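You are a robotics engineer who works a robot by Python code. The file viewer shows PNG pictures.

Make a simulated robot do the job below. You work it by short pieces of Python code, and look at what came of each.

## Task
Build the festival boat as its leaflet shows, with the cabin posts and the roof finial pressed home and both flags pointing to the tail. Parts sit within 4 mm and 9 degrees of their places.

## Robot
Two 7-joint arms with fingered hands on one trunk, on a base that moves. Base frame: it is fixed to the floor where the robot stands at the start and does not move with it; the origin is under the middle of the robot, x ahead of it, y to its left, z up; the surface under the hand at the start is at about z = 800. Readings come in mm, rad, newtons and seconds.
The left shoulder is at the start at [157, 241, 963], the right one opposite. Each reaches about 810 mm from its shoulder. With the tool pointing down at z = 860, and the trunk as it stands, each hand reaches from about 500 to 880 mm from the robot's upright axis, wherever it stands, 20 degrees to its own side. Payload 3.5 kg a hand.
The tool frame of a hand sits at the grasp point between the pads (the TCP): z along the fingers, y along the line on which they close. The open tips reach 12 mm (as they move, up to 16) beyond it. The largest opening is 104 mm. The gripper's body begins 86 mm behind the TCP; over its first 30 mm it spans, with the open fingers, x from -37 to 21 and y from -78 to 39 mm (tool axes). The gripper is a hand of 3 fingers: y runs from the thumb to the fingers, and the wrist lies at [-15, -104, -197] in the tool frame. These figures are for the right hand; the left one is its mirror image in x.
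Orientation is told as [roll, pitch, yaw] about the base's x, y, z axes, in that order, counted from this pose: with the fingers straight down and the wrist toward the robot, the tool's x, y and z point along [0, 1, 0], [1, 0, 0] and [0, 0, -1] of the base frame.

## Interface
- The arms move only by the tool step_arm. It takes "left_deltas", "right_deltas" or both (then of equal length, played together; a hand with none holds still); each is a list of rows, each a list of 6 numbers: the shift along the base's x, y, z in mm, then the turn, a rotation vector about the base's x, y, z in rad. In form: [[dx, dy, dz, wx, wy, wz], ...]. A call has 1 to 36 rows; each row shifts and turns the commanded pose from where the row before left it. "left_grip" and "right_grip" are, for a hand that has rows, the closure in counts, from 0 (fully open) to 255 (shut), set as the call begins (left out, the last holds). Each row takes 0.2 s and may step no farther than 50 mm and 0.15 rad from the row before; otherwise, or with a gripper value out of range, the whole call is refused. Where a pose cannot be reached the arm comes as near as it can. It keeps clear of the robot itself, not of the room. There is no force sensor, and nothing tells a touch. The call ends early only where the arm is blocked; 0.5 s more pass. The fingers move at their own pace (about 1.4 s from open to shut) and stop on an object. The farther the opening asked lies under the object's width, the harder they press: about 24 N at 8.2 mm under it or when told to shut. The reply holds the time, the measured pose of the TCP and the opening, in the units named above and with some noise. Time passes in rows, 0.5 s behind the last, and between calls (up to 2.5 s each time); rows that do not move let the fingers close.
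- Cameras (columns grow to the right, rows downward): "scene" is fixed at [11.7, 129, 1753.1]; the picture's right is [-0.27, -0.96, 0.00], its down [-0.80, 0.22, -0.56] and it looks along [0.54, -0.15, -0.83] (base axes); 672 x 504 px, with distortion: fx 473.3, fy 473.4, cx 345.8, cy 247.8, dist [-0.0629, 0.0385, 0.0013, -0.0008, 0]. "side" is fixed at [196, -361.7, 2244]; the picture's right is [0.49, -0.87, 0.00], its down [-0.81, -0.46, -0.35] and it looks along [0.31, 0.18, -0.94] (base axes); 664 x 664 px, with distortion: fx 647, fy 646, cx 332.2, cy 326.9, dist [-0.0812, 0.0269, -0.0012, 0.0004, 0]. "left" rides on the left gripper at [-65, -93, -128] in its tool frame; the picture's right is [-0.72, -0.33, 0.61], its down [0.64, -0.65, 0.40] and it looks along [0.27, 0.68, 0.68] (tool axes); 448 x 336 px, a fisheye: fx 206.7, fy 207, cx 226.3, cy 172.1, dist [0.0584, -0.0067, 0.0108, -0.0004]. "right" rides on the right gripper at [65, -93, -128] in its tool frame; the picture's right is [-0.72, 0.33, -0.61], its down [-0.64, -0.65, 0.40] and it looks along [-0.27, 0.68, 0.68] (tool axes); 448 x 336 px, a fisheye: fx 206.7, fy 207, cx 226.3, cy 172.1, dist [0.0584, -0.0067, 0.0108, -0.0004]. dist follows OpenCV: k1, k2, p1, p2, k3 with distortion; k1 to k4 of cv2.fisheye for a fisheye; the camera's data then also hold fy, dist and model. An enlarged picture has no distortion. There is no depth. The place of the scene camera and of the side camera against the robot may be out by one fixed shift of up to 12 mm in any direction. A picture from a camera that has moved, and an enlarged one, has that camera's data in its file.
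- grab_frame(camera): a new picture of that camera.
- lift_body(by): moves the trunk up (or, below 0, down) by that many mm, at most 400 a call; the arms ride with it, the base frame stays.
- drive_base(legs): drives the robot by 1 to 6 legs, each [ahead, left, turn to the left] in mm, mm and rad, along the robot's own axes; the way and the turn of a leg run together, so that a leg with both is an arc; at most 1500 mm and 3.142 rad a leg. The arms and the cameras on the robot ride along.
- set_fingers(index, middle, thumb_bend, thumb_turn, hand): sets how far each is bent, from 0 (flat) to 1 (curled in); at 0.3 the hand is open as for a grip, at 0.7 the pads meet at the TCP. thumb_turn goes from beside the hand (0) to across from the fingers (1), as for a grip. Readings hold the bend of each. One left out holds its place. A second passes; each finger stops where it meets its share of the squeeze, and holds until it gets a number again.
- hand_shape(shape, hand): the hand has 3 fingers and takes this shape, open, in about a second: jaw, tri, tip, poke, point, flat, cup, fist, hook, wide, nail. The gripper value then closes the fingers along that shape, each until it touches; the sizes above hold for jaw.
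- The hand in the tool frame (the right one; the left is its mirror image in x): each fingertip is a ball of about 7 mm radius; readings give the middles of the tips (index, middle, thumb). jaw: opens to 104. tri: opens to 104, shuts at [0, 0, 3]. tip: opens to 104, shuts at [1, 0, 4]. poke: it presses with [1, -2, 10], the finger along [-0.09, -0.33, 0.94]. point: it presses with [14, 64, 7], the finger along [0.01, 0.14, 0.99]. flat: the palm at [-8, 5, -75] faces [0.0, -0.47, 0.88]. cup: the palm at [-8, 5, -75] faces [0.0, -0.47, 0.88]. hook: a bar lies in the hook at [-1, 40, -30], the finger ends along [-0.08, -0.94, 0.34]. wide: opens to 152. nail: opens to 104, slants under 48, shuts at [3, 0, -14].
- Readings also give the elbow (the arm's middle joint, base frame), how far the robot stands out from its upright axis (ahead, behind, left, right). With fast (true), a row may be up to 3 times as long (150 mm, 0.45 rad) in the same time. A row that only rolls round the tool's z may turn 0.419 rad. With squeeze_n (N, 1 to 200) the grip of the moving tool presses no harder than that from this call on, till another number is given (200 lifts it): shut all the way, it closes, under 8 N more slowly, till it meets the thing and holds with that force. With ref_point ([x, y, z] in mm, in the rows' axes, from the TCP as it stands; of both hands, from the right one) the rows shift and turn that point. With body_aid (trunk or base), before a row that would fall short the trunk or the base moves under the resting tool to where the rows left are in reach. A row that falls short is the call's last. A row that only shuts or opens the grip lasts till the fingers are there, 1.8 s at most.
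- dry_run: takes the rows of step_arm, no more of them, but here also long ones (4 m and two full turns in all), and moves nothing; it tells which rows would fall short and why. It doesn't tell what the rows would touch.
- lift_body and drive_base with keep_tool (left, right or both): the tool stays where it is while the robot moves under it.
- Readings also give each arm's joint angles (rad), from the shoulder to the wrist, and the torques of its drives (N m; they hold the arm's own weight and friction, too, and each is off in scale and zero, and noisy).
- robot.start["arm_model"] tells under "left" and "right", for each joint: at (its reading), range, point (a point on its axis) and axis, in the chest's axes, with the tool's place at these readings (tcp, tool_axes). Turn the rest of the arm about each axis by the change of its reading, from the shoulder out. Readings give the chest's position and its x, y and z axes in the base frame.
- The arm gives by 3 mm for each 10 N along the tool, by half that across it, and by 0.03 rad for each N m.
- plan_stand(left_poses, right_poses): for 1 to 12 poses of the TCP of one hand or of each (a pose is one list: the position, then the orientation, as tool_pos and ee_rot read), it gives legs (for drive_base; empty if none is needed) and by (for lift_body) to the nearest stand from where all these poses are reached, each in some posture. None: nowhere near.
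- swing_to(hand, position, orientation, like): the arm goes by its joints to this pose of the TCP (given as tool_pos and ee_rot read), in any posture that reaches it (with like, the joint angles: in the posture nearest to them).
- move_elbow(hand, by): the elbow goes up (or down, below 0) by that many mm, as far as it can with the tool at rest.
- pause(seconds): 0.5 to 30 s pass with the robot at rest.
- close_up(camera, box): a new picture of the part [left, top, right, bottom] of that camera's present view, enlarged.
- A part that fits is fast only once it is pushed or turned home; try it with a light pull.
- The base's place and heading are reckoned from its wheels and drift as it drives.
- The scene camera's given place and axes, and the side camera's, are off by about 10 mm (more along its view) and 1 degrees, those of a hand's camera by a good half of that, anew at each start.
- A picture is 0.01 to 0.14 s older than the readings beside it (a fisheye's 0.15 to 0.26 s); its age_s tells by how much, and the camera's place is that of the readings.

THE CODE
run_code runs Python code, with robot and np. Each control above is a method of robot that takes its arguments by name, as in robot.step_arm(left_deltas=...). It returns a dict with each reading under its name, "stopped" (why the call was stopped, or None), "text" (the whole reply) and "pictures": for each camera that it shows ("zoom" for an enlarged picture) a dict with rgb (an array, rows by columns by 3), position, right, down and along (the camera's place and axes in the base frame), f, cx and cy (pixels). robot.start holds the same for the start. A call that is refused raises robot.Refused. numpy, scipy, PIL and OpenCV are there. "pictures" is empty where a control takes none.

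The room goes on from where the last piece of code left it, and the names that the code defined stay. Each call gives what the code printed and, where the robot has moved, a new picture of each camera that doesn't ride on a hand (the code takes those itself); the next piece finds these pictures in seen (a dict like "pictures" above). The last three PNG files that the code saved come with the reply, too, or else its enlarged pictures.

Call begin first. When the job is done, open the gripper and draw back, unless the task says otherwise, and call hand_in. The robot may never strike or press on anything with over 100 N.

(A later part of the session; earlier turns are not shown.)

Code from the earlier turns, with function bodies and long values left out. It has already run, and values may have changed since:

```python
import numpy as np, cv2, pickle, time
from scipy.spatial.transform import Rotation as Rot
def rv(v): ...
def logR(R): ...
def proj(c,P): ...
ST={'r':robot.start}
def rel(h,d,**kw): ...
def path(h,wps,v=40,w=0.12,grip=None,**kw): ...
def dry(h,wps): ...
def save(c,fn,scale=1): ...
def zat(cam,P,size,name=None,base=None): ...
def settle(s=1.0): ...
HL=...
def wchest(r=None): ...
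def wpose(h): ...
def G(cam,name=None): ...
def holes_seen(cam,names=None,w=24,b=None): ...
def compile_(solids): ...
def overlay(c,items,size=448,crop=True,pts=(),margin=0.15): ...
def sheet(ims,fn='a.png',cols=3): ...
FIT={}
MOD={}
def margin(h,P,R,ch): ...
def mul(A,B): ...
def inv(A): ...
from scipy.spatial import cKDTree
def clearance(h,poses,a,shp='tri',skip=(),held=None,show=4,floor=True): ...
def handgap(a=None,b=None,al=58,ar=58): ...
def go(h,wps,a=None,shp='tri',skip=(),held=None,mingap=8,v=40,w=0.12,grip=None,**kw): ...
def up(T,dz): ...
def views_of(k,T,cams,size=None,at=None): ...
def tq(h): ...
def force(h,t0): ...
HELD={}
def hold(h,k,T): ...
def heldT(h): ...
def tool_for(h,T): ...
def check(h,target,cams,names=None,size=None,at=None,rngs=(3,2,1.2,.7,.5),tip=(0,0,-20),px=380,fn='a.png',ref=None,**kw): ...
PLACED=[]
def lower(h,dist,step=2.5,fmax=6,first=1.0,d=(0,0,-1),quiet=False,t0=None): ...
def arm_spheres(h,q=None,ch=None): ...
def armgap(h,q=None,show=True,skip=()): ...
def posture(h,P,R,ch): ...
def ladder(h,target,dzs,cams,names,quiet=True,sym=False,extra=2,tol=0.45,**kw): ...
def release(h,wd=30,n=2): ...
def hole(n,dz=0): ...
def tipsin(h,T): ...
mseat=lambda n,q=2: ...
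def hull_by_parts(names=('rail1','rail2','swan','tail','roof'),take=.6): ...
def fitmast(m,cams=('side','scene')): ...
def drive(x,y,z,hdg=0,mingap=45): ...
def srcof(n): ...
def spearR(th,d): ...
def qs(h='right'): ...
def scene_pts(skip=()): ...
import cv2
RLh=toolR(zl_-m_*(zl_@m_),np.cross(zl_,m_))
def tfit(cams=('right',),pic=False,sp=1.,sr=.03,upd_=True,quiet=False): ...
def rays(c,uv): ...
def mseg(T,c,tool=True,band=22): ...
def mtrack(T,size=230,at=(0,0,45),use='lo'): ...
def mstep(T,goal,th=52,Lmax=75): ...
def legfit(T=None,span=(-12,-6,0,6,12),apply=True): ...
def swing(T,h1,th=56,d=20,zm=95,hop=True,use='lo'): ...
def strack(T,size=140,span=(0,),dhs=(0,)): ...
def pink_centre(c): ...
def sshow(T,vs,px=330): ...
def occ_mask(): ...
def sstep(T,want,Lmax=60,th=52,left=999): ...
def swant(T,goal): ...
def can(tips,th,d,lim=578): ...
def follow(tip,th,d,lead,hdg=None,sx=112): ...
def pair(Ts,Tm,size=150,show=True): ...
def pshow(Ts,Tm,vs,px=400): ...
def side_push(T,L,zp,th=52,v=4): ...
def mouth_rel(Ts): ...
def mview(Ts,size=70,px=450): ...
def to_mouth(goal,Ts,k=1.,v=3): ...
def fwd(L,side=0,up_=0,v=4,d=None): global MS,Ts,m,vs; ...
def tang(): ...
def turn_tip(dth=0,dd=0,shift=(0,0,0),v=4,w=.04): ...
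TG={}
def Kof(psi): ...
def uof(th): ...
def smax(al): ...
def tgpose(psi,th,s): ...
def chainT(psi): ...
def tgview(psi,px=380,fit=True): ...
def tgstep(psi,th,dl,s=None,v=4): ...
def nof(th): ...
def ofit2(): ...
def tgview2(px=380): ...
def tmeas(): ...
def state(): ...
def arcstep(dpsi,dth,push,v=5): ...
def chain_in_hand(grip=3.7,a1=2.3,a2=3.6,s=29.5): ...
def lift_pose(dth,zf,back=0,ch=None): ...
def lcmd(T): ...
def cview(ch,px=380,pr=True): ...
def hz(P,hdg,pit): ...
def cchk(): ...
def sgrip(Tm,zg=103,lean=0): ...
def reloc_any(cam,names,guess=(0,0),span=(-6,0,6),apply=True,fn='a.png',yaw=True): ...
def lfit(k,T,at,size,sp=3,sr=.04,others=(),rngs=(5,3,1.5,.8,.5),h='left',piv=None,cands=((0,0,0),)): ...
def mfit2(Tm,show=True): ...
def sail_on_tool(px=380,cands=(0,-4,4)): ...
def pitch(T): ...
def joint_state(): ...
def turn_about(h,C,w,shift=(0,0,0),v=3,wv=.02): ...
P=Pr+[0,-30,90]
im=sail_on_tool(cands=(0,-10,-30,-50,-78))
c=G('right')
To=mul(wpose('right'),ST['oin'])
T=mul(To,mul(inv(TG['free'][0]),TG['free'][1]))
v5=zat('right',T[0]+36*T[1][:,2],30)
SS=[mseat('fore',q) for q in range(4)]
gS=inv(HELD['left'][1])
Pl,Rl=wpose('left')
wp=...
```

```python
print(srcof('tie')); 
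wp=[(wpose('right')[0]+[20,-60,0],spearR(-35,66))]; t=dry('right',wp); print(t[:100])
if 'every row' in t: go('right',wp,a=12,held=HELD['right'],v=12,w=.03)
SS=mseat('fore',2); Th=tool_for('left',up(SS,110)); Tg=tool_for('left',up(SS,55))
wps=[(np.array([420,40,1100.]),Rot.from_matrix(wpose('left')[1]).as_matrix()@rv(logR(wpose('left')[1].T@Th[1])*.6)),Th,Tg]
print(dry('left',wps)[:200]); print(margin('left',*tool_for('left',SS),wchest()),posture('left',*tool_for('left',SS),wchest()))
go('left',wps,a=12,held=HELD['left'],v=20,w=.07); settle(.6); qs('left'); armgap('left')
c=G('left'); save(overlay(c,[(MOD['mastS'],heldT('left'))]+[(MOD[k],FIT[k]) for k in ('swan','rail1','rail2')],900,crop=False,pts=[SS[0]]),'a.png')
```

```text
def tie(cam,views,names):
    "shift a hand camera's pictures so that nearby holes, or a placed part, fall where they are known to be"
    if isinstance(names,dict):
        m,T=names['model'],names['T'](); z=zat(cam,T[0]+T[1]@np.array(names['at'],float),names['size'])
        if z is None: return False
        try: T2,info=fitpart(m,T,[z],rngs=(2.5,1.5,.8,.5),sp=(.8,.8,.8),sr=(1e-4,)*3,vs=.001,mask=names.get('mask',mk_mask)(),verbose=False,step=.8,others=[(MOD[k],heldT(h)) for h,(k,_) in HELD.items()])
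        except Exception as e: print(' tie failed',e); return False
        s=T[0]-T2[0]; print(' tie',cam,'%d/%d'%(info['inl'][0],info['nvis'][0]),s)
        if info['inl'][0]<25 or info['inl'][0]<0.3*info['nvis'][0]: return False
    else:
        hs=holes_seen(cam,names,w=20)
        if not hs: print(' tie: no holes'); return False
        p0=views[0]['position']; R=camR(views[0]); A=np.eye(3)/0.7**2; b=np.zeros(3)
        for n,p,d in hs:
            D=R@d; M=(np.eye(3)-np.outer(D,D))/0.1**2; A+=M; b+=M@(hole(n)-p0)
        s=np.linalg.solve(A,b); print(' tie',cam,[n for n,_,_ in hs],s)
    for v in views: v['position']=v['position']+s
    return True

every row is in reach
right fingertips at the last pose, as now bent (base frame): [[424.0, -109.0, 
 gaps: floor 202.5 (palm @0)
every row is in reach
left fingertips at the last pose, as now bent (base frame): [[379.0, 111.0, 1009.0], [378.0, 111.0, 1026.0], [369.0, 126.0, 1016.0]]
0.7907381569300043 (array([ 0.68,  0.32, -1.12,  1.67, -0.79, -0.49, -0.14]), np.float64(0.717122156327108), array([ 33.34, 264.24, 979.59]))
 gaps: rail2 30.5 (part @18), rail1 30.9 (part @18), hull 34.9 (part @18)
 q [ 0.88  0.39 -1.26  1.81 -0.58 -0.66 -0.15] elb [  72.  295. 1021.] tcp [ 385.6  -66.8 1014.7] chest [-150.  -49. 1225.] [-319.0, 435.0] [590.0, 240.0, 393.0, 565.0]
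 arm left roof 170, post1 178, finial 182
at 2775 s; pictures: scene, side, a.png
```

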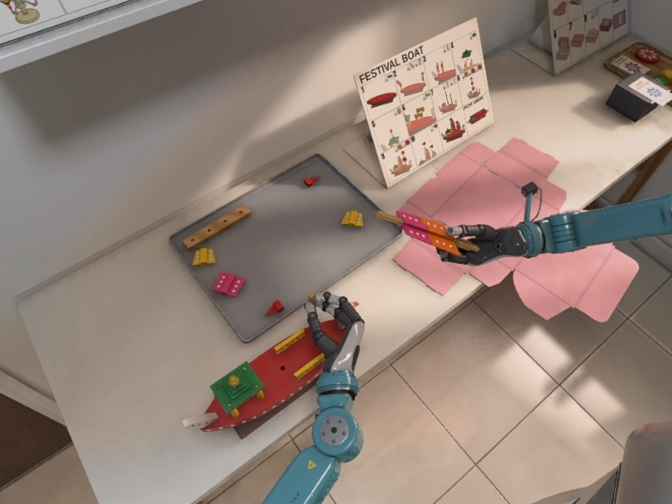

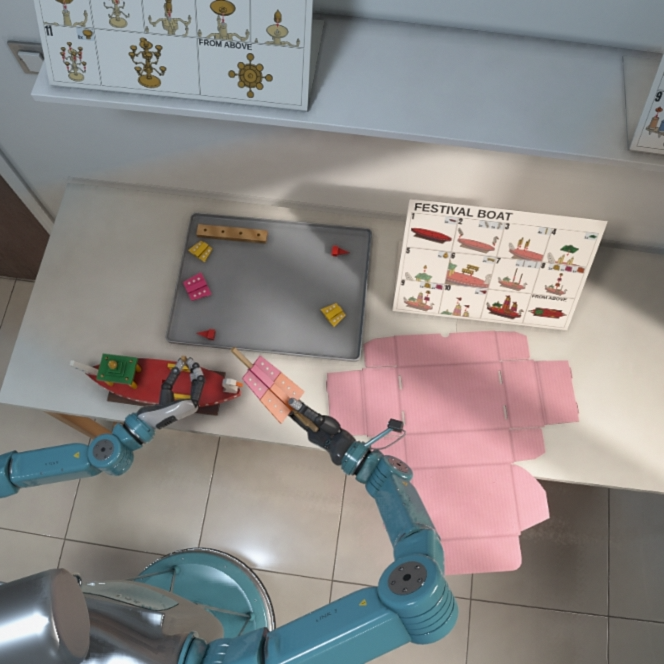

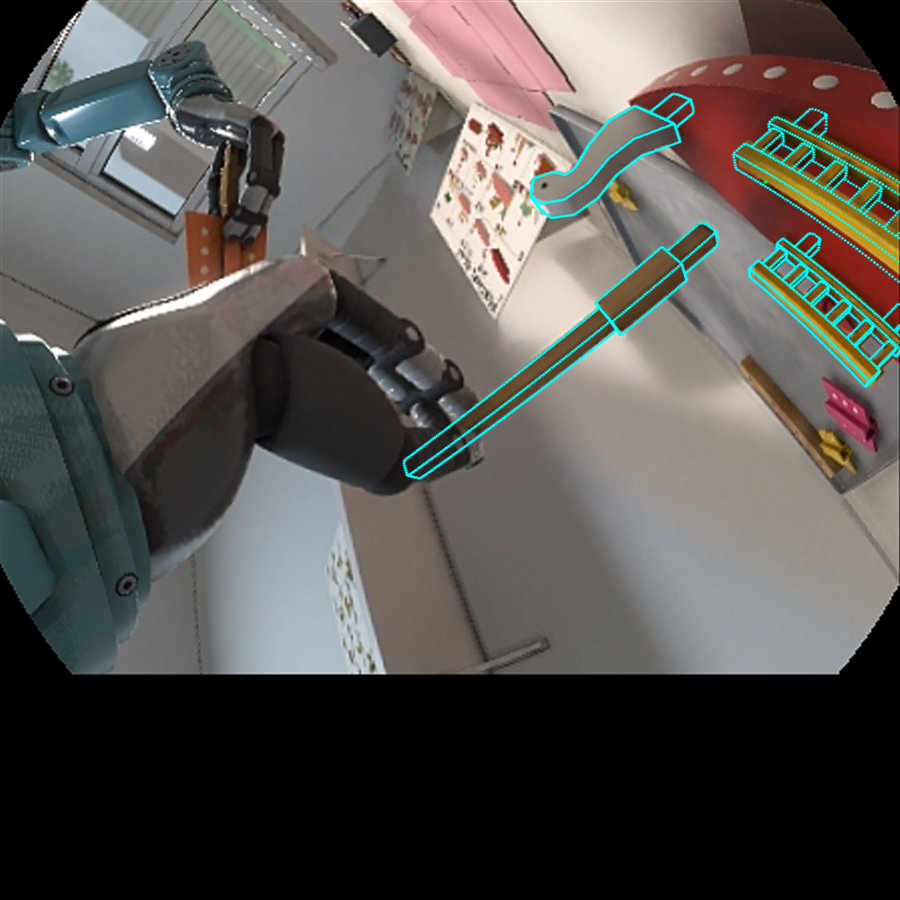

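```python
c=G('right'); save(overlay(c,[(MOD['mastS'],heldT('left'))]+[(MOD[k],FIT[k]) for k in ('swan','rail1','rail2')],900,crop=False,pts=[SS[0]]),'a.png'); qs()
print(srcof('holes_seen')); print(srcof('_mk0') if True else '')
```

```text
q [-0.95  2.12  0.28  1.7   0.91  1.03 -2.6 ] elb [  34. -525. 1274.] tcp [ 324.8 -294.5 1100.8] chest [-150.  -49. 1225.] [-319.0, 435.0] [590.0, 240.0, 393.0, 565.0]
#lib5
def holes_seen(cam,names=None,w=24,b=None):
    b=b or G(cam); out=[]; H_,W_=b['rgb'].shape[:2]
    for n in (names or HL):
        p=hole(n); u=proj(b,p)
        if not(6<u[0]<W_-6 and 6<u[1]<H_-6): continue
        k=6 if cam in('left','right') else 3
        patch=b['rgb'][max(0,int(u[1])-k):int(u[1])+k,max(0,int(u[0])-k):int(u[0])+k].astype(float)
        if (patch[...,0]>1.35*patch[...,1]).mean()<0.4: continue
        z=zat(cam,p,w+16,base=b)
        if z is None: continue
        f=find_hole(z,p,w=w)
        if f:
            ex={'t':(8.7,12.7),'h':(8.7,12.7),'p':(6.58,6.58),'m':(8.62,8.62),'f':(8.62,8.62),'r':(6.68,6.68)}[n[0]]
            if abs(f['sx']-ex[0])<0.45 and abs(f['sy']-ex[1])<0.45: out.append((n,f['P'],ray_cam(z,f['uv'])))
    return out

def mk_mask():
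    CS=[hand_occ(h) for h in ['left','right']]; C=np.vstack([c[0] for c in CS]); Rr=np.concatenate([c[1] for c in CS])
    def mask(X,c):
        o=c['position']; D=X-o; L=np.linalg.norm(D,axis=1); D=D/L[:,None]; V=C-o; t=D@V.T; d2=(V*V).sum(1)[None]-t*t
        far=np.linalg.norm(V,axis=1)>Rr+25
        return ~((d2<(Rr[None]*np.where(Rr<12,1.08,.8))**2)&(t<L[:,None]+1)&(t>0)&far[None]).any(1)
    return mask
at 2775 s; pictures: a.png
```

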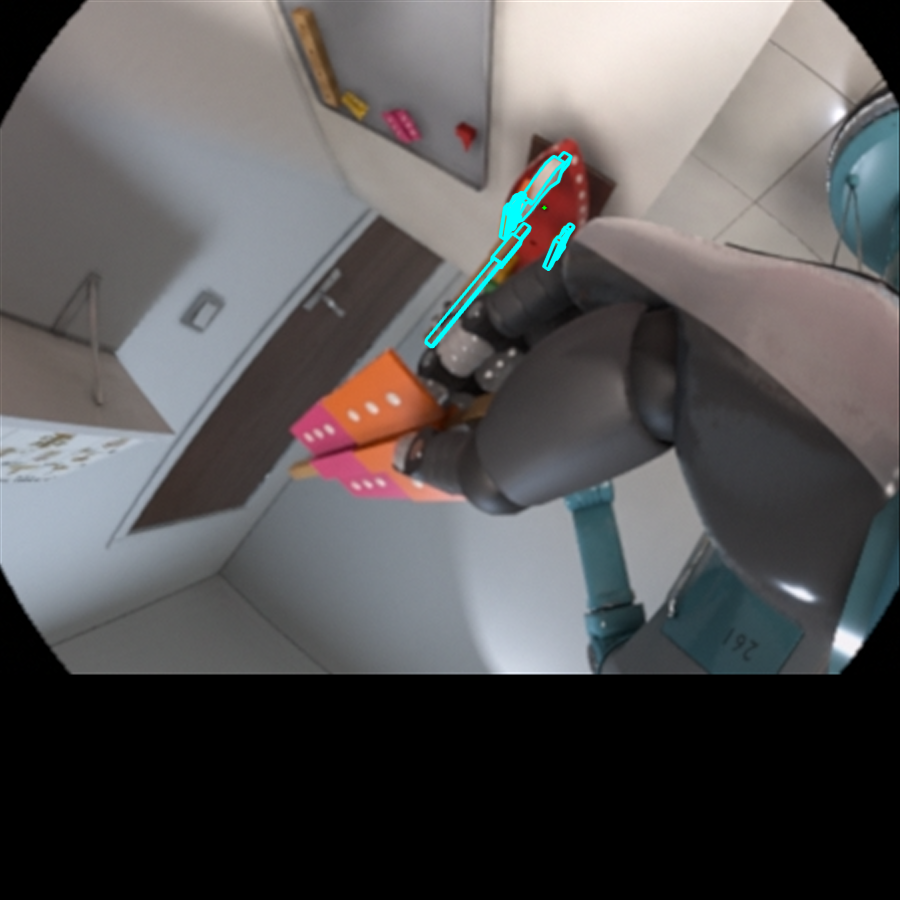

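```python
reloc_any('left',('rail1','rail2','swan'),(0,0),span=(-3,0,3),fn='b.png',yaw=False)
print(HL.keys() if hasattr(HL,'keys') else HL, [(n,(p-hole(n)).round(1)) for n,p,d in holes_seen('right',['fore','main'],w=24)])
e,ang=check('left',SS,['left','right'],['fore','main'],size=110,at=(0,0,15),px=500)
```

```text
rail1 [-1.8  1.8 -0.1] q 0.40 n 150
   rail2 [-1.9  0.2 -0.2] q 0.62 n 198
   swan [-1.3  1.5 -0.3] q 0.70 n 124
 yaw 0.00 deg, shift [ 1.6 -0.8] res [0.7 0.7]
Traceback (most recent call last):
  File "code377", line 3, in <module>
    print(HL.keys() if hasattr(HL,'keys') else HL, [(n,(p-hole(n)).round(1)) for n,p,d in holes_seen('right',['fore','main'],w=24)])
                                                                                          ~~~~~~~~~~^^^^^^^^^^^^^^^^^^^^^^^^^^^^^^
NameError: name 'top' is not defined
at 2775 s; pictures: b.png
```

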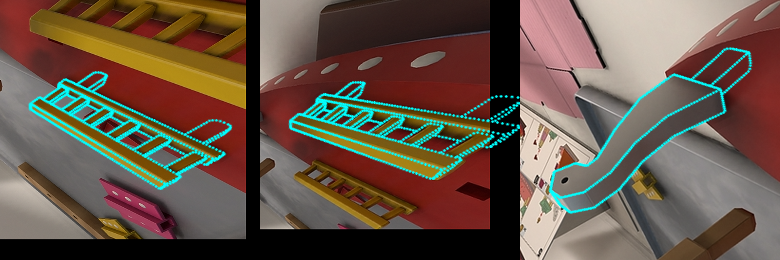

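```python
import traceback
try: holes_seen('right',['fore','main'],w=24)
except Exception: traceback.print_exc()
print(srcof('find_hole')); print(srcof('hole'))
```

```text
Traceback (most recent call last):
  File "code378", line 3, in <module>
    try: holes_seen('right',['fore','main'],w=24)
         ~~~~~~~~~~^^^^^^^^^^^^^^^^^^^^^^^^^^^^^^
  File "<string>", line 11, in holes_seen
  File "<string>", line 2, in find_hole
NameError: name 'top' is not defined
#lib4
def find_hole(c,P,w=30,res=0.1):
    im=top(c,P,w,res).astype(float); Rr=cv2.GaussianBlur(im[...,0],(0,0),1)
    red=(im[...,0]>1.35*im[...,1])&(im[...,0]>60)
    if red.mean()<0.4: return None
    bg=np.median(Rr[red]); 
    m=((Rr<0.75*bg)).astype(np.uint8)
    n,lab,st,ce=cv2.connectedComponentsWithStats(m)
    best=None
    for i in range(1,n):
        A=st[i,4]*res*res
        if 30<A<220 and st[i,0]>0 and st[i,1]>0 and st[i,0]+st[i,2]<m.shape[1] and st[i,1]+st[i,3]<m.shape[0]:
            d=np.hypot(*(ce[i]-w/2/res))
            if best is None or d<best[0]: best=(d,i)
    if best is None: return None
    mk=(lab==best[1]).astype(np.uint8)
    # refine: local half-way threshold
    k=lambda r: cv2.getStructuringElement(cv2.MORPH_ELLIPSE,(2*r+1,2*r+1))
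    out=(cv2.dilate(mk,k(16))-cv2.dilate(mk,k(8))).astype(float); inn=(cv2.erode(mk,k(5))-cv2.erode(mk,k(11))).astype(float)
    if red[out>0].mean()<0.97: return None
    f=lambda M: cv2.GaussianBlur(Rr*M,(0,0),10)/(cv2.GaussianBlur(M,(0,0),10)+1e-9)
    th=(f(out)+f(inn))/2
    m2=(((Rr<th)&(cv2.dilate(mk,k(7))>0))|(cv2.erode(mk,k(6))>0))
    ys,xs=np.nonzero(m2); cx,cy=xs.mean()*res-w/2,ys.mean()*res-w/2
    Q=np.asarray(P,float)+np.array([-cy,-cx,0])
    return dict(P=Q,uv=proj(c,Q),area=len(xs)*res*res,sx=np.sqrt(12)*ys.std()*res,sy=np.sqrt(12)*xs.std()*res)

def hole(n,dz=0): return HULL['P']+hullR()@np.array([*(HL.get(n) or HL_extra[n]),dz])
at 2775 s; pictures: 13477_zoom.png
```

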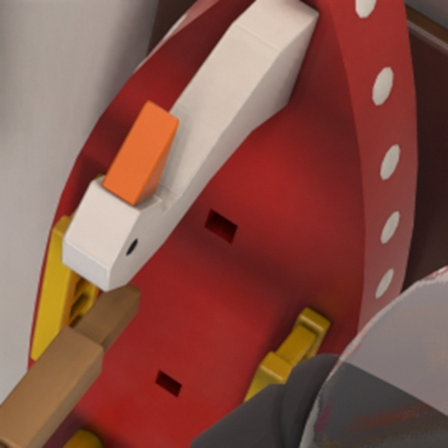

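```python
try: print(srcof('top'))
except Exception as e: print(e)
def top(c,P,w=30,res=.1):
    n=int(round(w/res)); s=(np.arange(n)+.5)*res-w/2; cx,cy=np.meshgrid(s,s)
    X=np.asarray(P,float)+np.stack([-cy,-cx,0*cx],-1); uv=proj(c,X.reshape(-1,3)).reshape(n,n,2).astype(np.float32)
    return cv2.remap(c['rgb'],uv[...,0],uv[...,1],cv2.INTER_CUBIC)
print([(n,(p-hole(n)).round(1)) for n,p,d in holes_seen('right',['fore','main'],w=24)])
e,ang=check('left',SS,['left','right'],['fore','main'],size=110,at=(0,0,15),px=500)
```

```text
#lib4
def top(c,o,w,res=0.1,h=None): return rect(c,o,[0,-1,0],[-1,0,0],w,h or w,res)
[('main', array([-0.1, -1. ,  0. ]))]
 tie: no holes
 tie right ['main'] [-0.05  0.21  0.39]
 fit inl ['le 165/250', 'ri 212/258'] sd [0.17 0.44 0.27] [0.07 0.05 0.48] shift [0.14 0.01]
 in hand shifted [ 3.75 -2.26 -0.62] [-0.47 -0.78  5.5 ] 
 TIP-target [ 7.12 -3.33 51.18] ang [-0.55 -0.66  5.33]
at 2775 s; pictures: a.png
```

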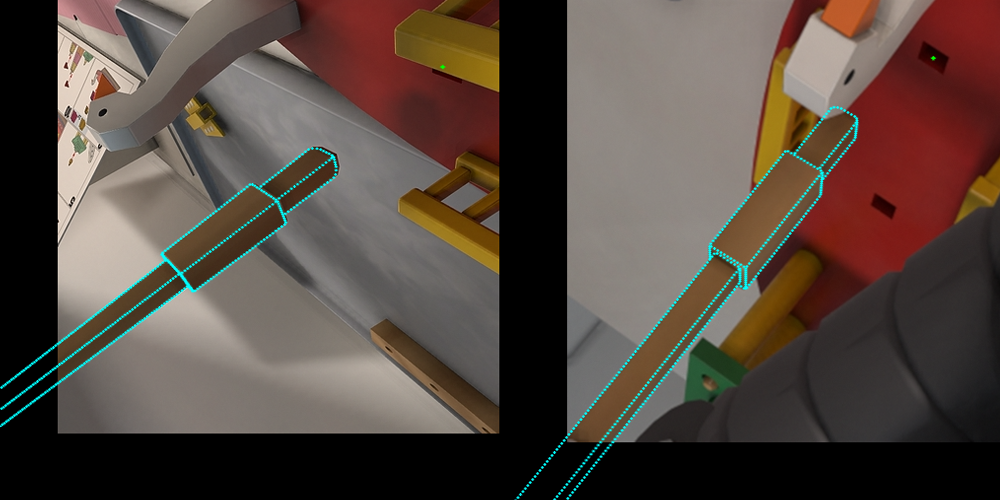

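```python
print('tips',np.round(tipsin('left',heldT('left')),1).tolist(),ST['r']['left_fingertips'])
e,ang=ladder('left',SS,[36,26,23],['left','right'],['fore','main'],size=100,at=(0,0,10),px=500,quiet=False)
print('tips',np.round(tipsin('left',heldT('left')),1).tolist(),ST['r']['left_fingertips'])
```

```text
tips [[1.5, 9.1, 104.9], [1.7, 8.8, 121.4], [1.0, -9.7, 113.7]] [[-8.6, 7.2, 4.7], [7.9, 7.2, 4.0], [0.4, -11.4, 3.5]]
 tie: no holes
 tie: no holes
 fit inl ['le 187/222', 'ri 157/240'] sd [0.4  0.5  0.39] [0.1  0.06 0.51] shift [0.32 0.36]
 in hand shifted [-5.94  2.81  0.18] [1.69 2.92 1.43] 
 TIP-target [-6.24  3.26 40.07] ang [1.76 2.99 1.77]
 tie: no holes
 tie right ['main'] [-0.01  0.23  0.43]
 fit inl ['le 164/214', 'ri 168/247'] sd [0.16 0.46 0.28] [0.1  0.06 0.49] shift [0.16 0.01]
 in hand shifted [ 3.84 -1.6   0.29] [-0.89 -1.42  0.79] 
 TIP-target [ 2.33 -2.69 25.29] ang [-0.7  -1.36  0.63]
 tie: no holes
 tie right ['main'] [-0.01  0.21  0.4 ]
 fit inl ['le 139/211', 'ri 180/249'] sd [0.16 0.46 0.3 ] [0.1  0.05 0.45] shift [0.45 0.04]
 in hand shifted [-0.35 -0.01 -0.19] [ 0.02  0.1  -0.89] 
 TIP-target [ 1.33  1.32 23.49] ang [ 0.1  -0.18 -0.73]
 tie: no holes
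 tie right ['main'] [-0.04  0.21  0.38]
 fit inl ['le 155/205', 'ri 177/246'] sd [0.16 0.46 0.28] [0.1  0.06 0.46] shift [0.25 0.02]
 in hand shifted [0.03 0.16 0.13] [-0.03 -0.07  0.83] 
 TIP-target [-0.47 -0.96 22.64] ang [-0.36  0.03  0.61]
 tie: no holes
 tie right ['main'] [0.02 0.21 0.39]
 fit inl ['le 136/209', 'ri 188/250'] sd [0.16 0.47 0.29] [0.1  0.05 0.43] shift [0.69 0.06]
 in hand shifted [-0.26 -1.94 -0.42] [-0.95 -0.03 -3.12] 
 TIP-target [ 1.1  -2.9  23.65] ang [-0.95 -0.31 -3.  ]
 arm left roof 141, post1 148, finial 154
tips [[2.2, 7.7, 104.7], [1.7, 8.0, 123.1], [1.2, -9.5, 113.7]] [[-9.0, 6.0, 3.9], [9.4, 6.5, 4.4], [0.1, -11.1, 3.8]]
at 2783 s; pictures: scene, side, a.png
```

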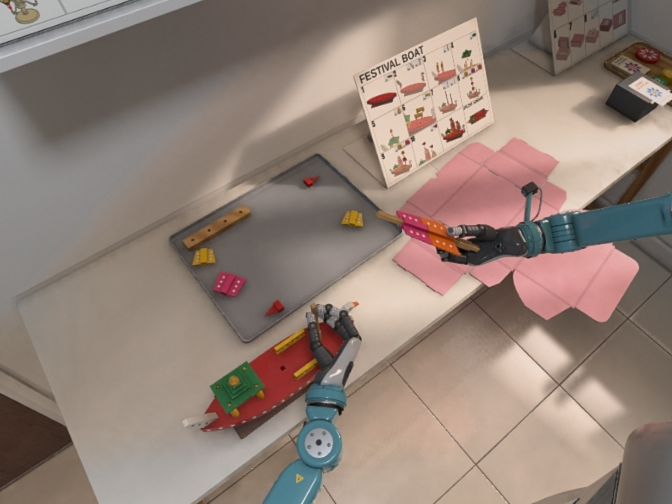

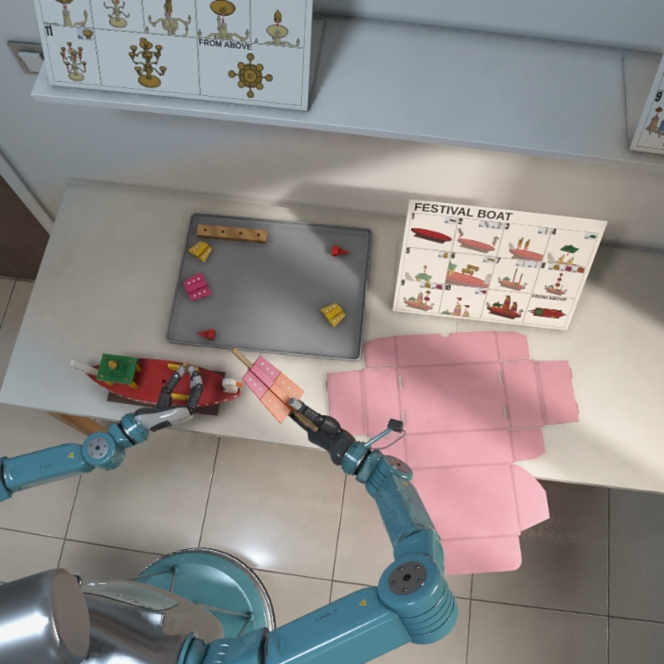

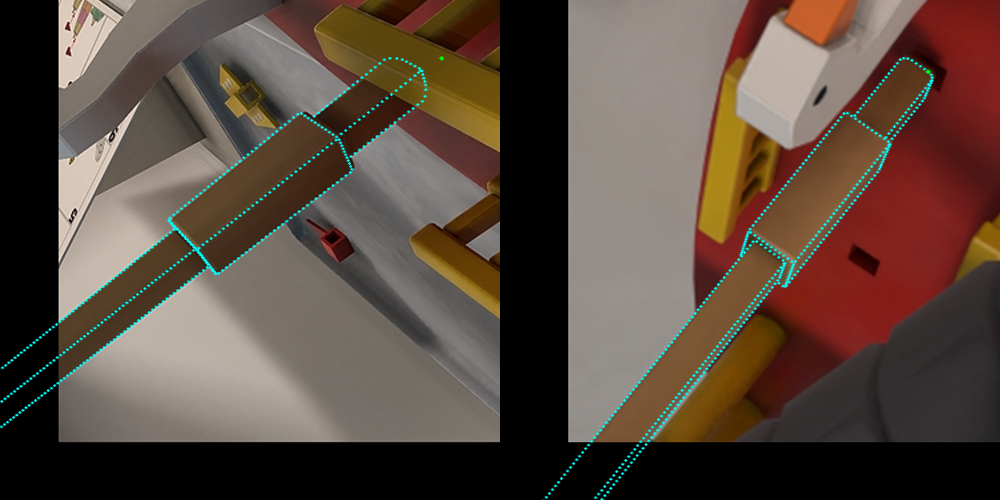

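```python
import io,contextlib
def qcheck(h,target,cams,names,**kw):
    buf=io.StringIO()
    with contextlib.redirect_stdout(buf): e,ang=check(h,target,cams,names,**kw)
    print('  t %.1f tip'%ST['r']['time_s'],e.round(2),'ang',ang.round(1),'tips x',np.round(np.array(tipsin(h,heldT(h)))[:,0],1),[l for l in buf.getvalue().split('\n') if 'fit inl' in l][0][9:45]); return e,ang
def qnudge(h,target,dz,gain=.8,v=3,tip=(0,0,-20),st=.5,rg=1.):
    F=FIT[HELD[h][0]]; tp=np.array(tip,float); a=F[0]+F[1]@tp; b=target[0]+target[1]@tp+[0,0,dz]; w=logR(target[1]@F[1].T)*rg
    if np.linalg.norm(w)<.012: w=w*0
    d=(b-a)*(gain if np.linalg.norm((b-a)[:2])<3 else .95); turn_about(h,a,w,d,v=v,wv=.03); Q=rv(w); FIT[HELD[h][0]]=(a+d+Q@(F[0]-a),Q@F[1])
kw=dict(size=100,at=(0,0,10),px=500,rngs=(4,2.5,1.5,1,.7,.5))
for it in range(5):
    qnudge('left',SS,21.8); e,ang=qcheck('left',SS,['left','right'],['fore','main'],**kw)
    if np.linalg.norm(e[:2])<.85 and np.abs(ang).max()<2.5: break
if np.linalg.norm(e[:2])<.85:
    t0=tq('left'); rel('left',[-e[0]*.5,-e[1]*.5,-(e[2]-17.5)],v=2); print(force('left',t0).round(1)); e,ang=qcheck('left',SS,['left','right'],['fore','main'],**kw)
```

```text
t 2784.1 tip [-1.2  -0.79 21.59] ang [-0.1  0.1 -1.3] tips x [1.6 1.1 1. ] ['le 151/206', 'ri 192/246'] sd [0.1
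  t 2784.6 tip [-0.98  0.73 21.81] ang [-0.1  0.1  0.1] tips x [ 0.3 -0.3  0.3] ['le 142/205', 'ri 179/243'] sd [0.1
  t 2785.2 tip [-0.36  2.58 21.85] ang [1.1 0.4 1.9] tips x [1.4 0.9 0.8] ['le 141/206', 'ri 173/245'] sd [0.1
  t 2785.9 tip [-0.11  0.69 22.18] ang [0.4 0.3 1.4] tips x [2.5 2.  1.5] ['le 179/209', 'ri 170/251'] sd [0.1
[-0.1  0.5  0.1]
  t 2786.7 tip [ 1.16  1.8  19.06] ang [0.2 0.1 0.3] tips x [2.  1.5 1.4] ['le 125/194', 'ri 173/241'] sd [0.1
at 2787 s; pictures: scene, side, a.png
```

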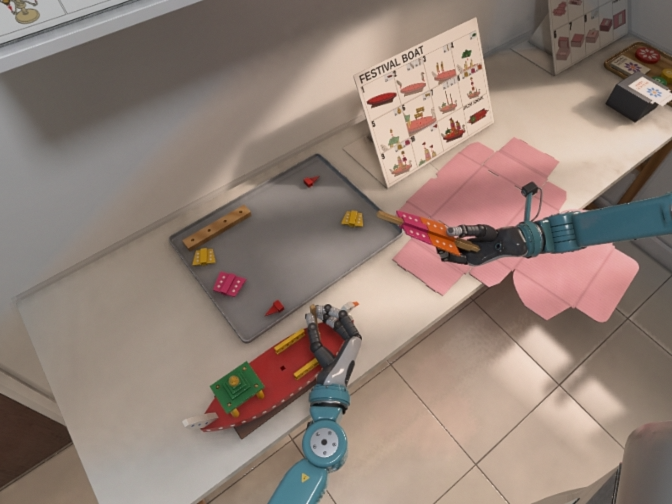

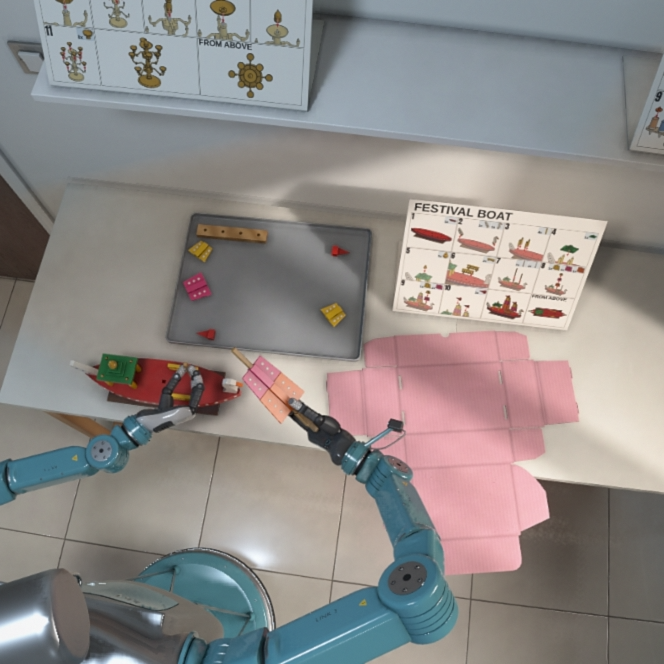

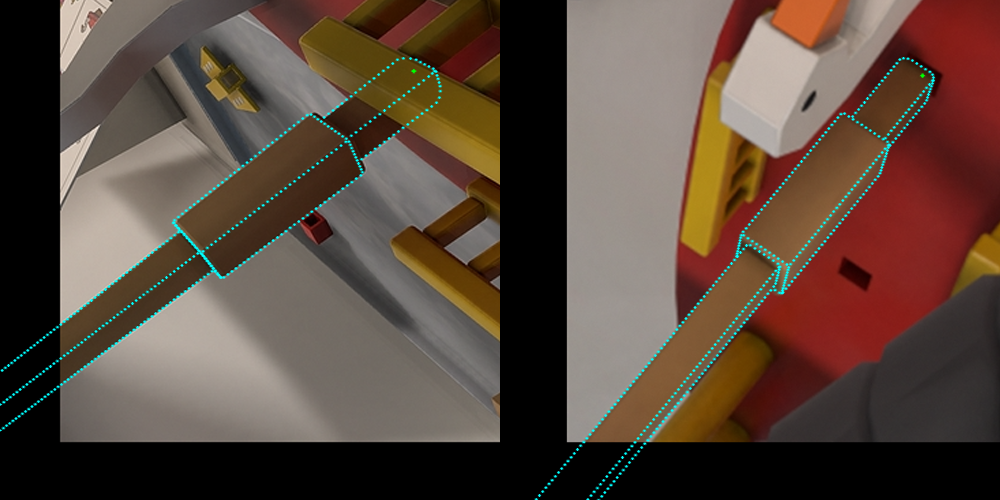

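```python
settle(.5); print(force('left',t0).round(1),wpose('left')[0]); e,ang=qcheck('left',SS,['left','right'],['fore','main'],**dict(kw,fn='b.png'))
v=zat('right',SS[0]+[0,0,5],36); sheet([overlay(v,[(MOD['mastS'],heldT('left'))],560,crop=False),overlay(v,[],560,crop=False)])
```

```text
[ 0.1  0.1 -0.1] [382.46 -64.49 981.36]
  t 2787.2 tip [ 0.3  -0.06 18.95] ang [-0.   0.4 -0.2] tips x [2.1 1.6 1.6] ['le 126/197', 'ri 187/244'] sd [0.1
at 2787 s; pictures: scene, side, b.png, a.png
```

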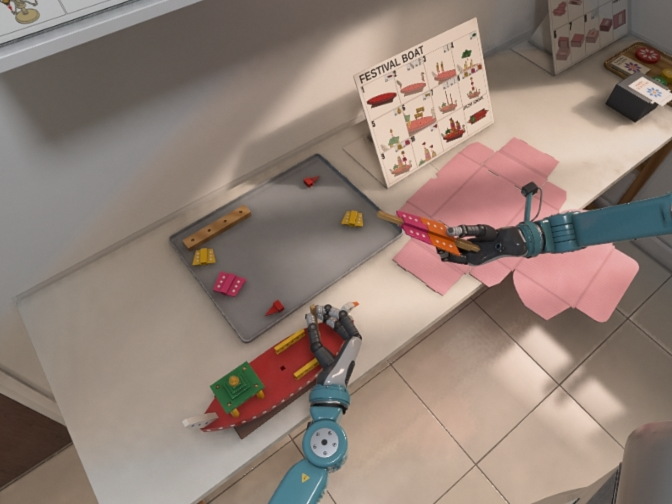

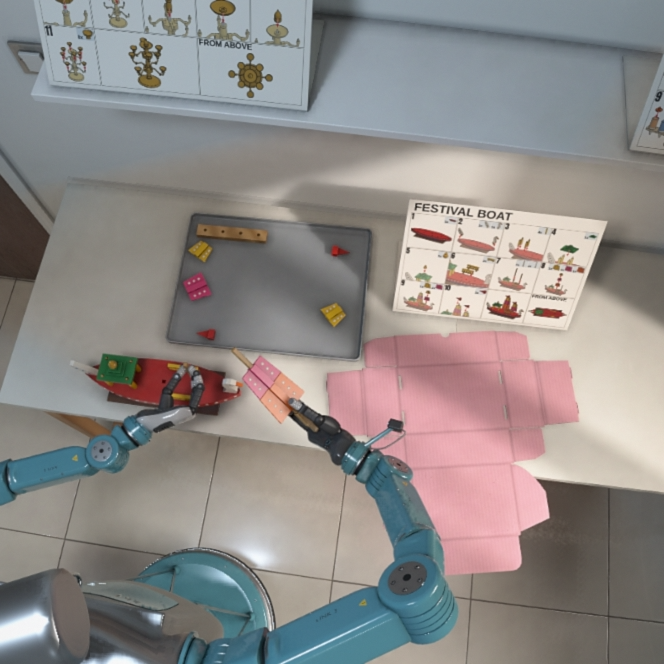

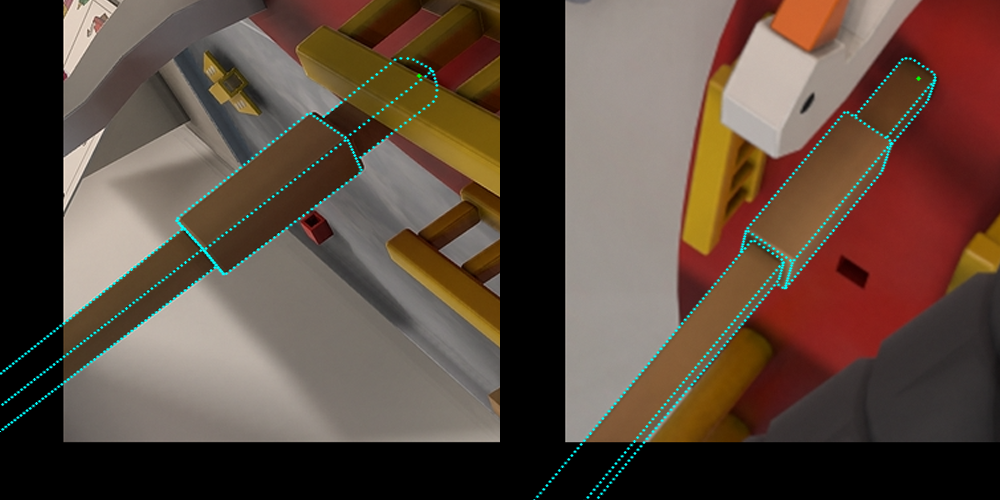

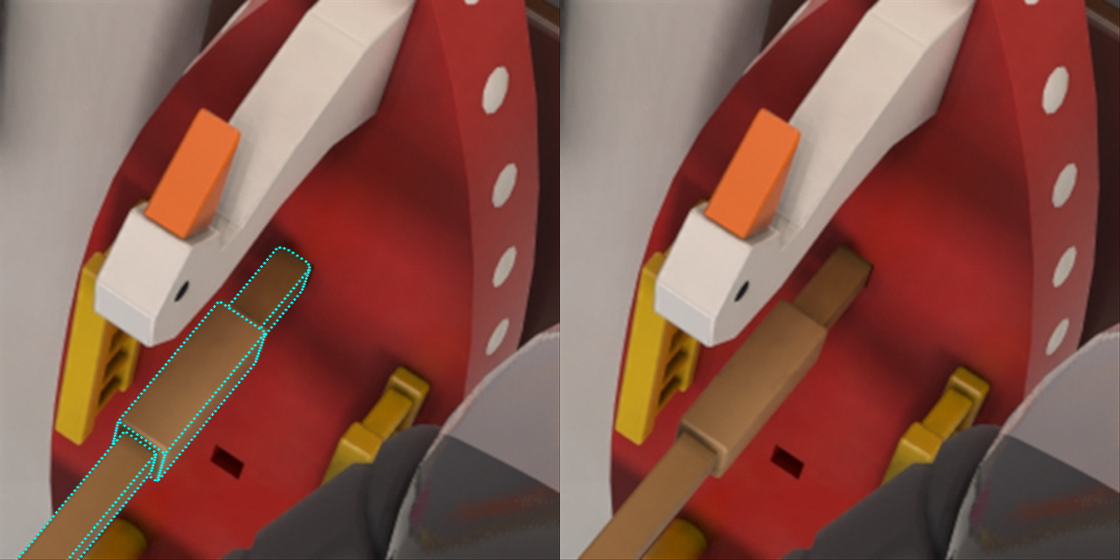

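```python
ok,done=lower('left',8,step=4,fmax=3,t0=t0); e,ang=qcheck('left',SS,['left','right'],['fore','main'],**kw)
if ok and e[2]<13:
    ok,done=lower('left',e[2]+.6,step=3.5,fmax=3.5,t0=t0); e,ang=qcheck('left',SS,['left','right'],['fore','main'],**dict(kw,at=(0,0,30)))
```

```text
lower 4.0:[0.1, 0.4, 0.2] 8.0:[0.2, 0.5, 0.3]
 moved [-1.26 -1.38 -8.22] cmd 8 F [ 1.02 -0.37 -0.18]
  t 2789.5 tip [ 0.07 -0.31 10.54] ang [ 0.4 -0.2  0.4] tips x [1.9 1.3 1.2] ['le 123/168', 'ri 165/223'] sd [0.1
 lower 3.5:[0.9, -0.2, 0.1] 7.0:[0.9, -0.1, 0.1] 10.5:[0.8, 0.3, 2.2] 11.1:[2.8, -0.9, 2.8]
 moved [ 0.85  1.47 -9.94] cmd 11.144701903867007 F [ 2.43 -0.79  2.81]
  t 2793.4 tip [0.23 0.04 0.9 ] ang [ 0.1  0.2 -0.1] tips x [2.2 1.6 1.6] ['le 130/192', 'ri 156/219'] sd [0.1
at 2793 s; pictures: scene, side, a.png
```

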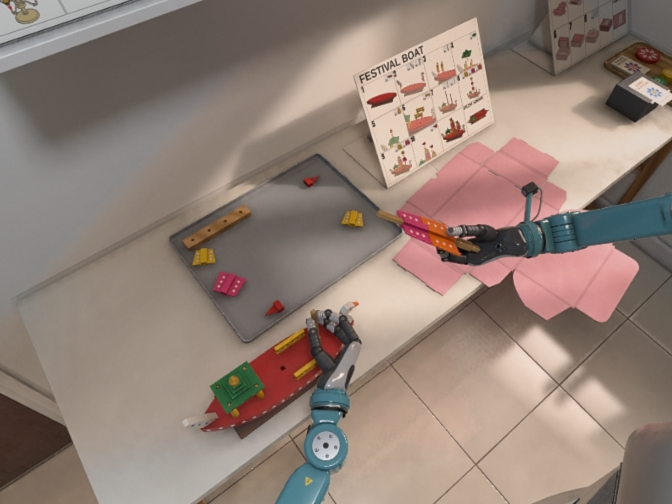

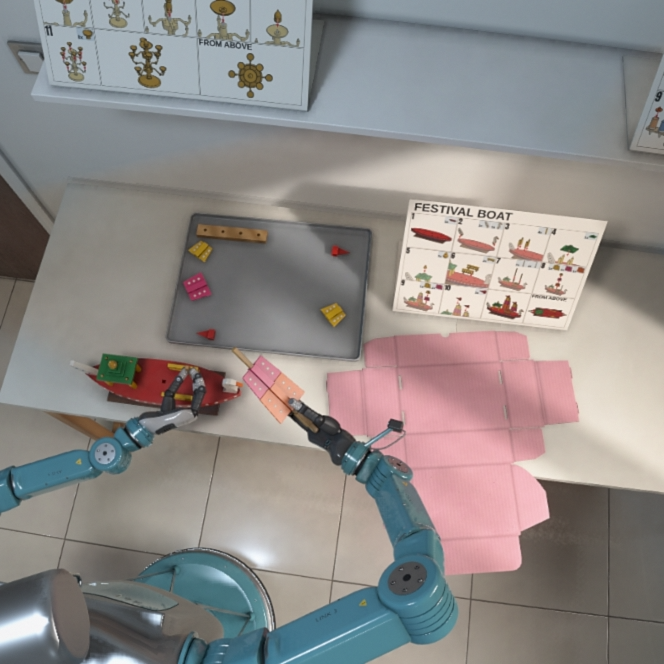

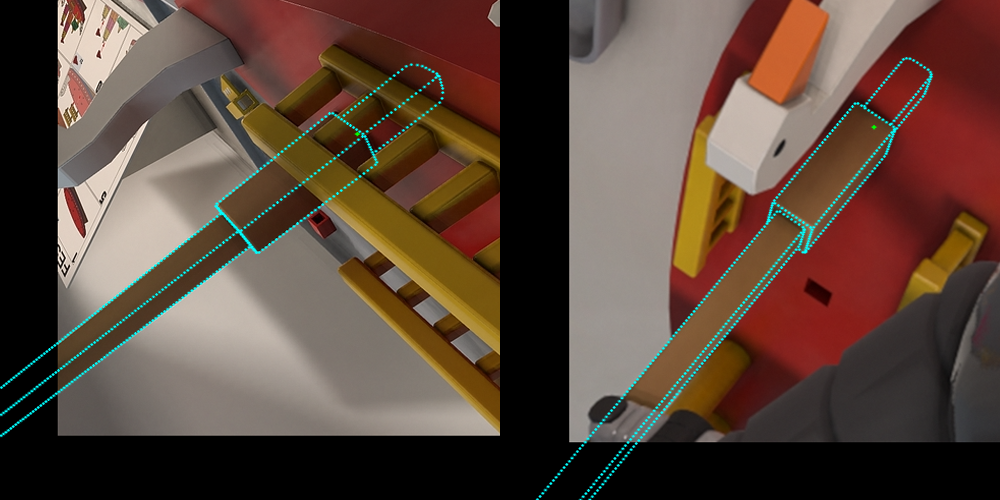

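```python
release('left',34,n=3); settle(.5); Pl,Rl=wpose('left'); path('left',[(Pl-Rl[:,2]*25,Rl),(Pl-Rl[:,2]*50+[0,0,15],Rl)],v=10); settle(.5)
if 'mastS' not in PLACED: PLACED.append('mastS')
FIT['mastS']=SS; T=fitmast('mastS',('side','scene','left')); 
vs=views_of('mastS',SS,['right','side','scene','left'],110,(0,0,25)); sheet([overlay(v,[(MOD['mastS'],SS)],380,crop=False) for v in vs],cols=4)
hull_by_parts(); print(PLACED)
```

```text
mastS foot [-0.09 -0.16  0.71] top [-0.44 -0.16  0.71] ang [-0.   -0.14  3.13] [222, 255, 246] [347, 314, 287]
   rail1 [0.08 0.11 0.12] 276/538
   rail2 [ 0.12 -0.66  0.03] 220/345
   swan [-0.07 -0.07  0.  ] 248/318
   tail [-0.41 -0.14 -0.13] 237/283
   roof [0.84 0.04 0.52] 766/1184
 hull by parts [ 0.11 -0.14] 0.01 deg rms 0.49
['swan', 'tail', 'post0', 'post1', 'post2', 'post3', 'roof', 'finial', 'rail1', 'rail2', 'mastS']
at 2798 s; pictures: scene, side, a.png
```

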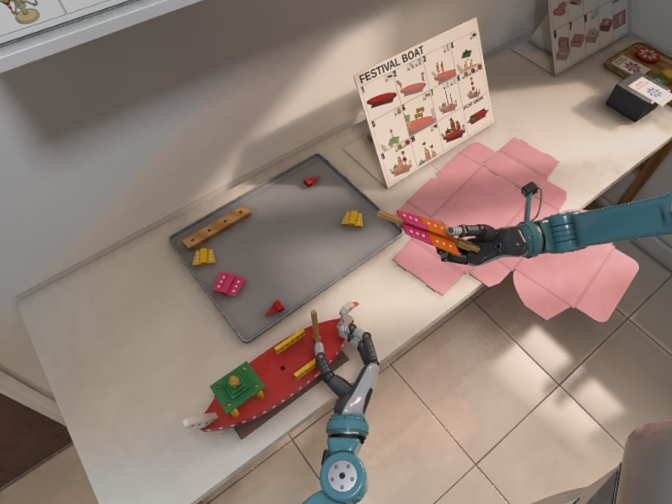

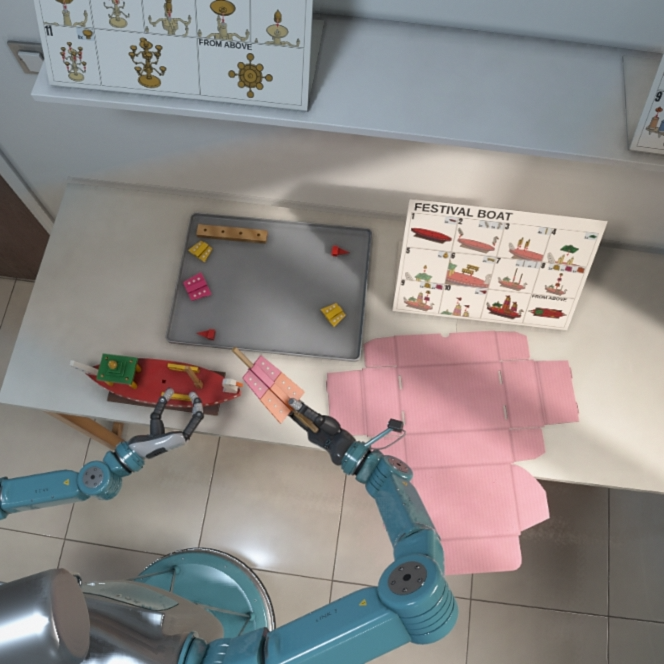

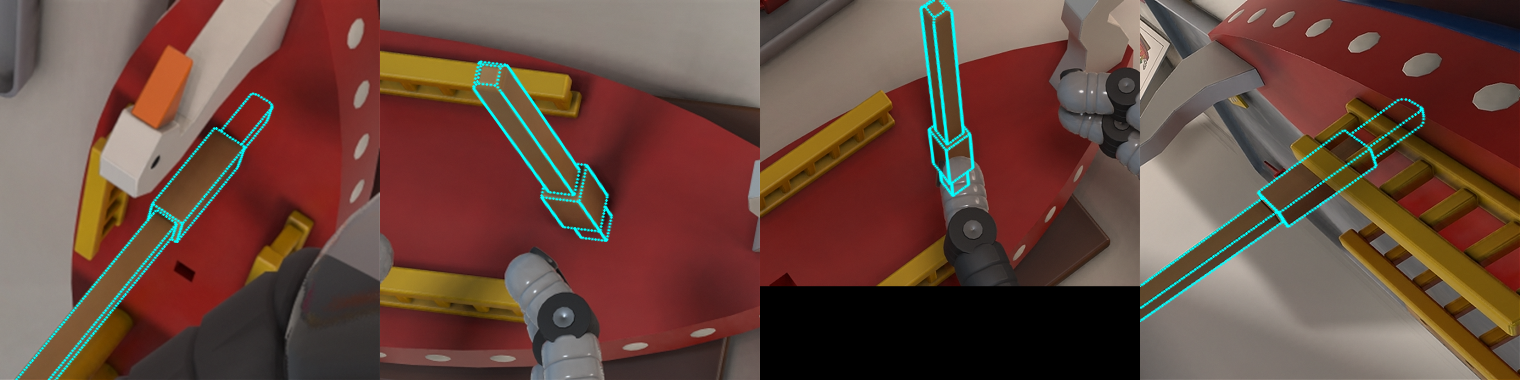

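```python
MOD['mastOP']=compile_([dict(s,V=s['V']+np.array([0,0,dz])) for k,dz in (('mastL',0),('orange',34.7),('pink2',94.3)) for s in SOL[k]]) if 'SOL' in globals() else None
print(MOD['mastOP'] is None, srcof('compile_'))
Pl,Rl=wpose('left'); wps=[(np.array([330,-30,1090.]),Rl),(np.array([400,180,1130.]),RLh)]
go('left',wps,v=30,w=.1); settle(.5)
drive(-60,-100,1222,0); qs(); qs('left')
```

```text
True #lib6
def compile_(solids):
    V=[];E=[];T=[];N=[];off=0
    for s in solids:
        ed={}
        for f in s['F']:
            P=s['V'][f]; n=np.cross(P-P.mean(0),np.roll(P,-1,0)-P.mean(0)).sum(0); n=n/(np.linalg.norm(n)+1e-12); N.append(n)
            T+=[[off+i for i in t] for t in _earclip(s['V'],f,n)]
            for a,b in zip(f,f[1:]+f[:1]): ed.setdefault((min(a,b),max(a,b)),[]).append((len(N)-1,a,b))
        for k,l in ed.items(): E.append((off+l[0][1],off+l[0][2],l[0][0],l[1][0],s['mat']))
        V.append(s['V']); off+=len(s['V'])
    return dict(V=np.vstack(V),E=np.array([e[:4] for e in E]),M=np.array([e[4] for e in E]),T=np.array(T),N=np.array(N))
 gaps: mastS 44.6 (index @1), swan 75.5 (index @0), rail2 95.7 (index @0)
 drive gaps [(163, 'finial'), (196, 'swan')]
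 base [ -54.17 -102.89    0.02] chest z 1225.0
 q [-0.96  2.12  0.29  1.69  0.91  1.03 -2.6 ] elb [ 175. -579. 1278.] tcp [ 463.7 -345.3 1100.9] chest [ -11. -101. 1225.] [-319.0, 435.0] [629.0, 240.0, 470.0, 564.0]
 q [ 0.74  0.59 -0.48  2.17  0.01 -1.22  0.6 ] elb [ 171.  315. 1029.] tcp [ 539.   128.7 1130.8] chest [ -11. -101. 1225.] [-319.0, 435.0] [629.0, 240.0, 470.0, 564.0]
at 2805 s; pictures: scene, side
```

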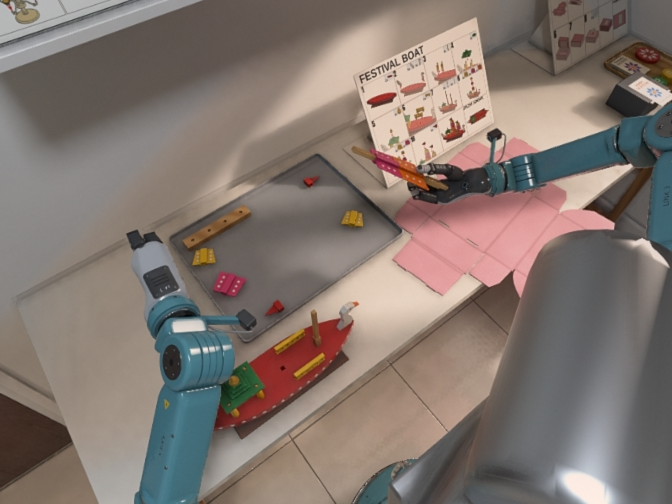

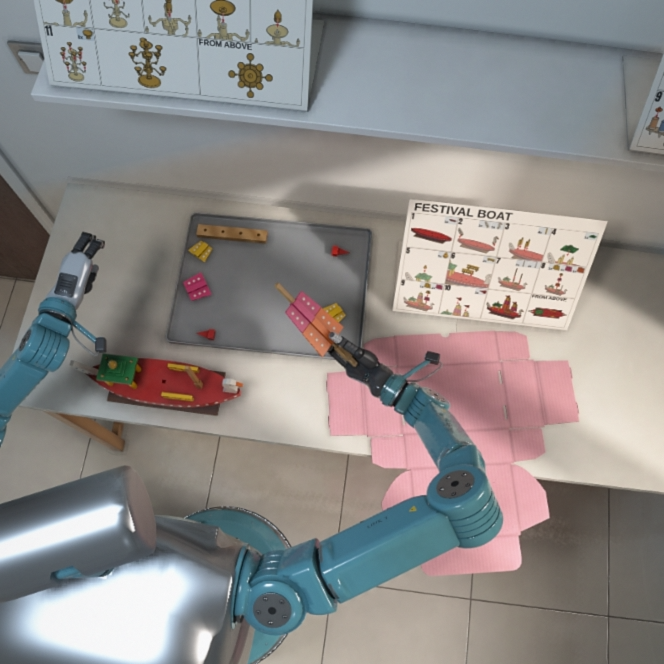

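```python
def mergeM(items):
    V=[];E=[];M=[];T=[];N=[];ov=0;on=0
    for m,dz in items:
        V.append(m['V']+[0,0,dz]); E.append(m['E']+[ov,ov,on,on]); M.append(m['M']); T.append(m['T']+ov); N.append(m['N']); ov+=len(m['V']); on+=len(m['N'])
    return dict(V=np.vstack(V),E=np.vstack(E),M=np.concatenate(M),T=np.vstack(T),N=np.vstack(N))
MOD['mastOP']=mergeM([(MOD['mastL'],0),(MOD['orange'],39),(MOD['pink2'],99)])
HELD['right']=('mastOP',HELD['right'][1]); Hr=HELD['right'][1]
def rollR(p,hr,ro): R=spearR(-p,hr); return R@rv([0,0,-np.radians(ro)])
print((-rollR(10,90,45)[:,1]).round(2))
out=[]
for hr in (65,80):
  for p in (10,25):
    for ro in (0,30,50):
      for G_ in ((580,-60,1020),(580,-120,1030),(540,-140,1040),(600,-20,1000)):
        R=rollR(p,hr,ro); Tm=mul((np.zeros(3),R),Hr); P=np.array(G_)-(Tm[0]+178*Tm[1][:,2]); Tm=(Tm[0]+P,Tm[1]); gl=sgrip(Tm,178)
        pl=posture('left',*gl,wchest())
        if pl is None or pl[1]<.3: continue
        t=dry('right',[(P+[0,0,30],R),(P,R)]); ok='every row' in t
        if not ok: continue
        C,Rr=arm_spheres('left',pl[0]); ag=min((cKDTree(v).query(C)[0]-Rr).min() for k,v in scene_pts(('mastO',)).items() if k in('mastS','finial','swan','roof'))
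        print(hr,p,ro,G_,'L %.2f'%pl[1],'armgap %.0f'%ag,'hand %.0f'%clearance('left',[gl],25,show=0),'R %.0f'%clearance('right',[(P,R)],12,show=0),handgap(gl,(P,R),25,25))
```

```text
[-0.71 -0.12  0.7 ]
65 10 0 (580, -120, 1030) L 0.39 armgap 194 hand 214 R 151 (np.float64(98.3), 'index', 'index')
65 10 0 (540, -140, 1040) L 0.43 armgap 202 hand 224 R 165 (np.float64(98.3), 'index', 'index')
80 10 0 (540, -140, 1040) L 0.36 armgap 203 hand 224 R 160 (np.float64(98.3), 'index', 'index')
at 2805 s; pictures: scene, side
```

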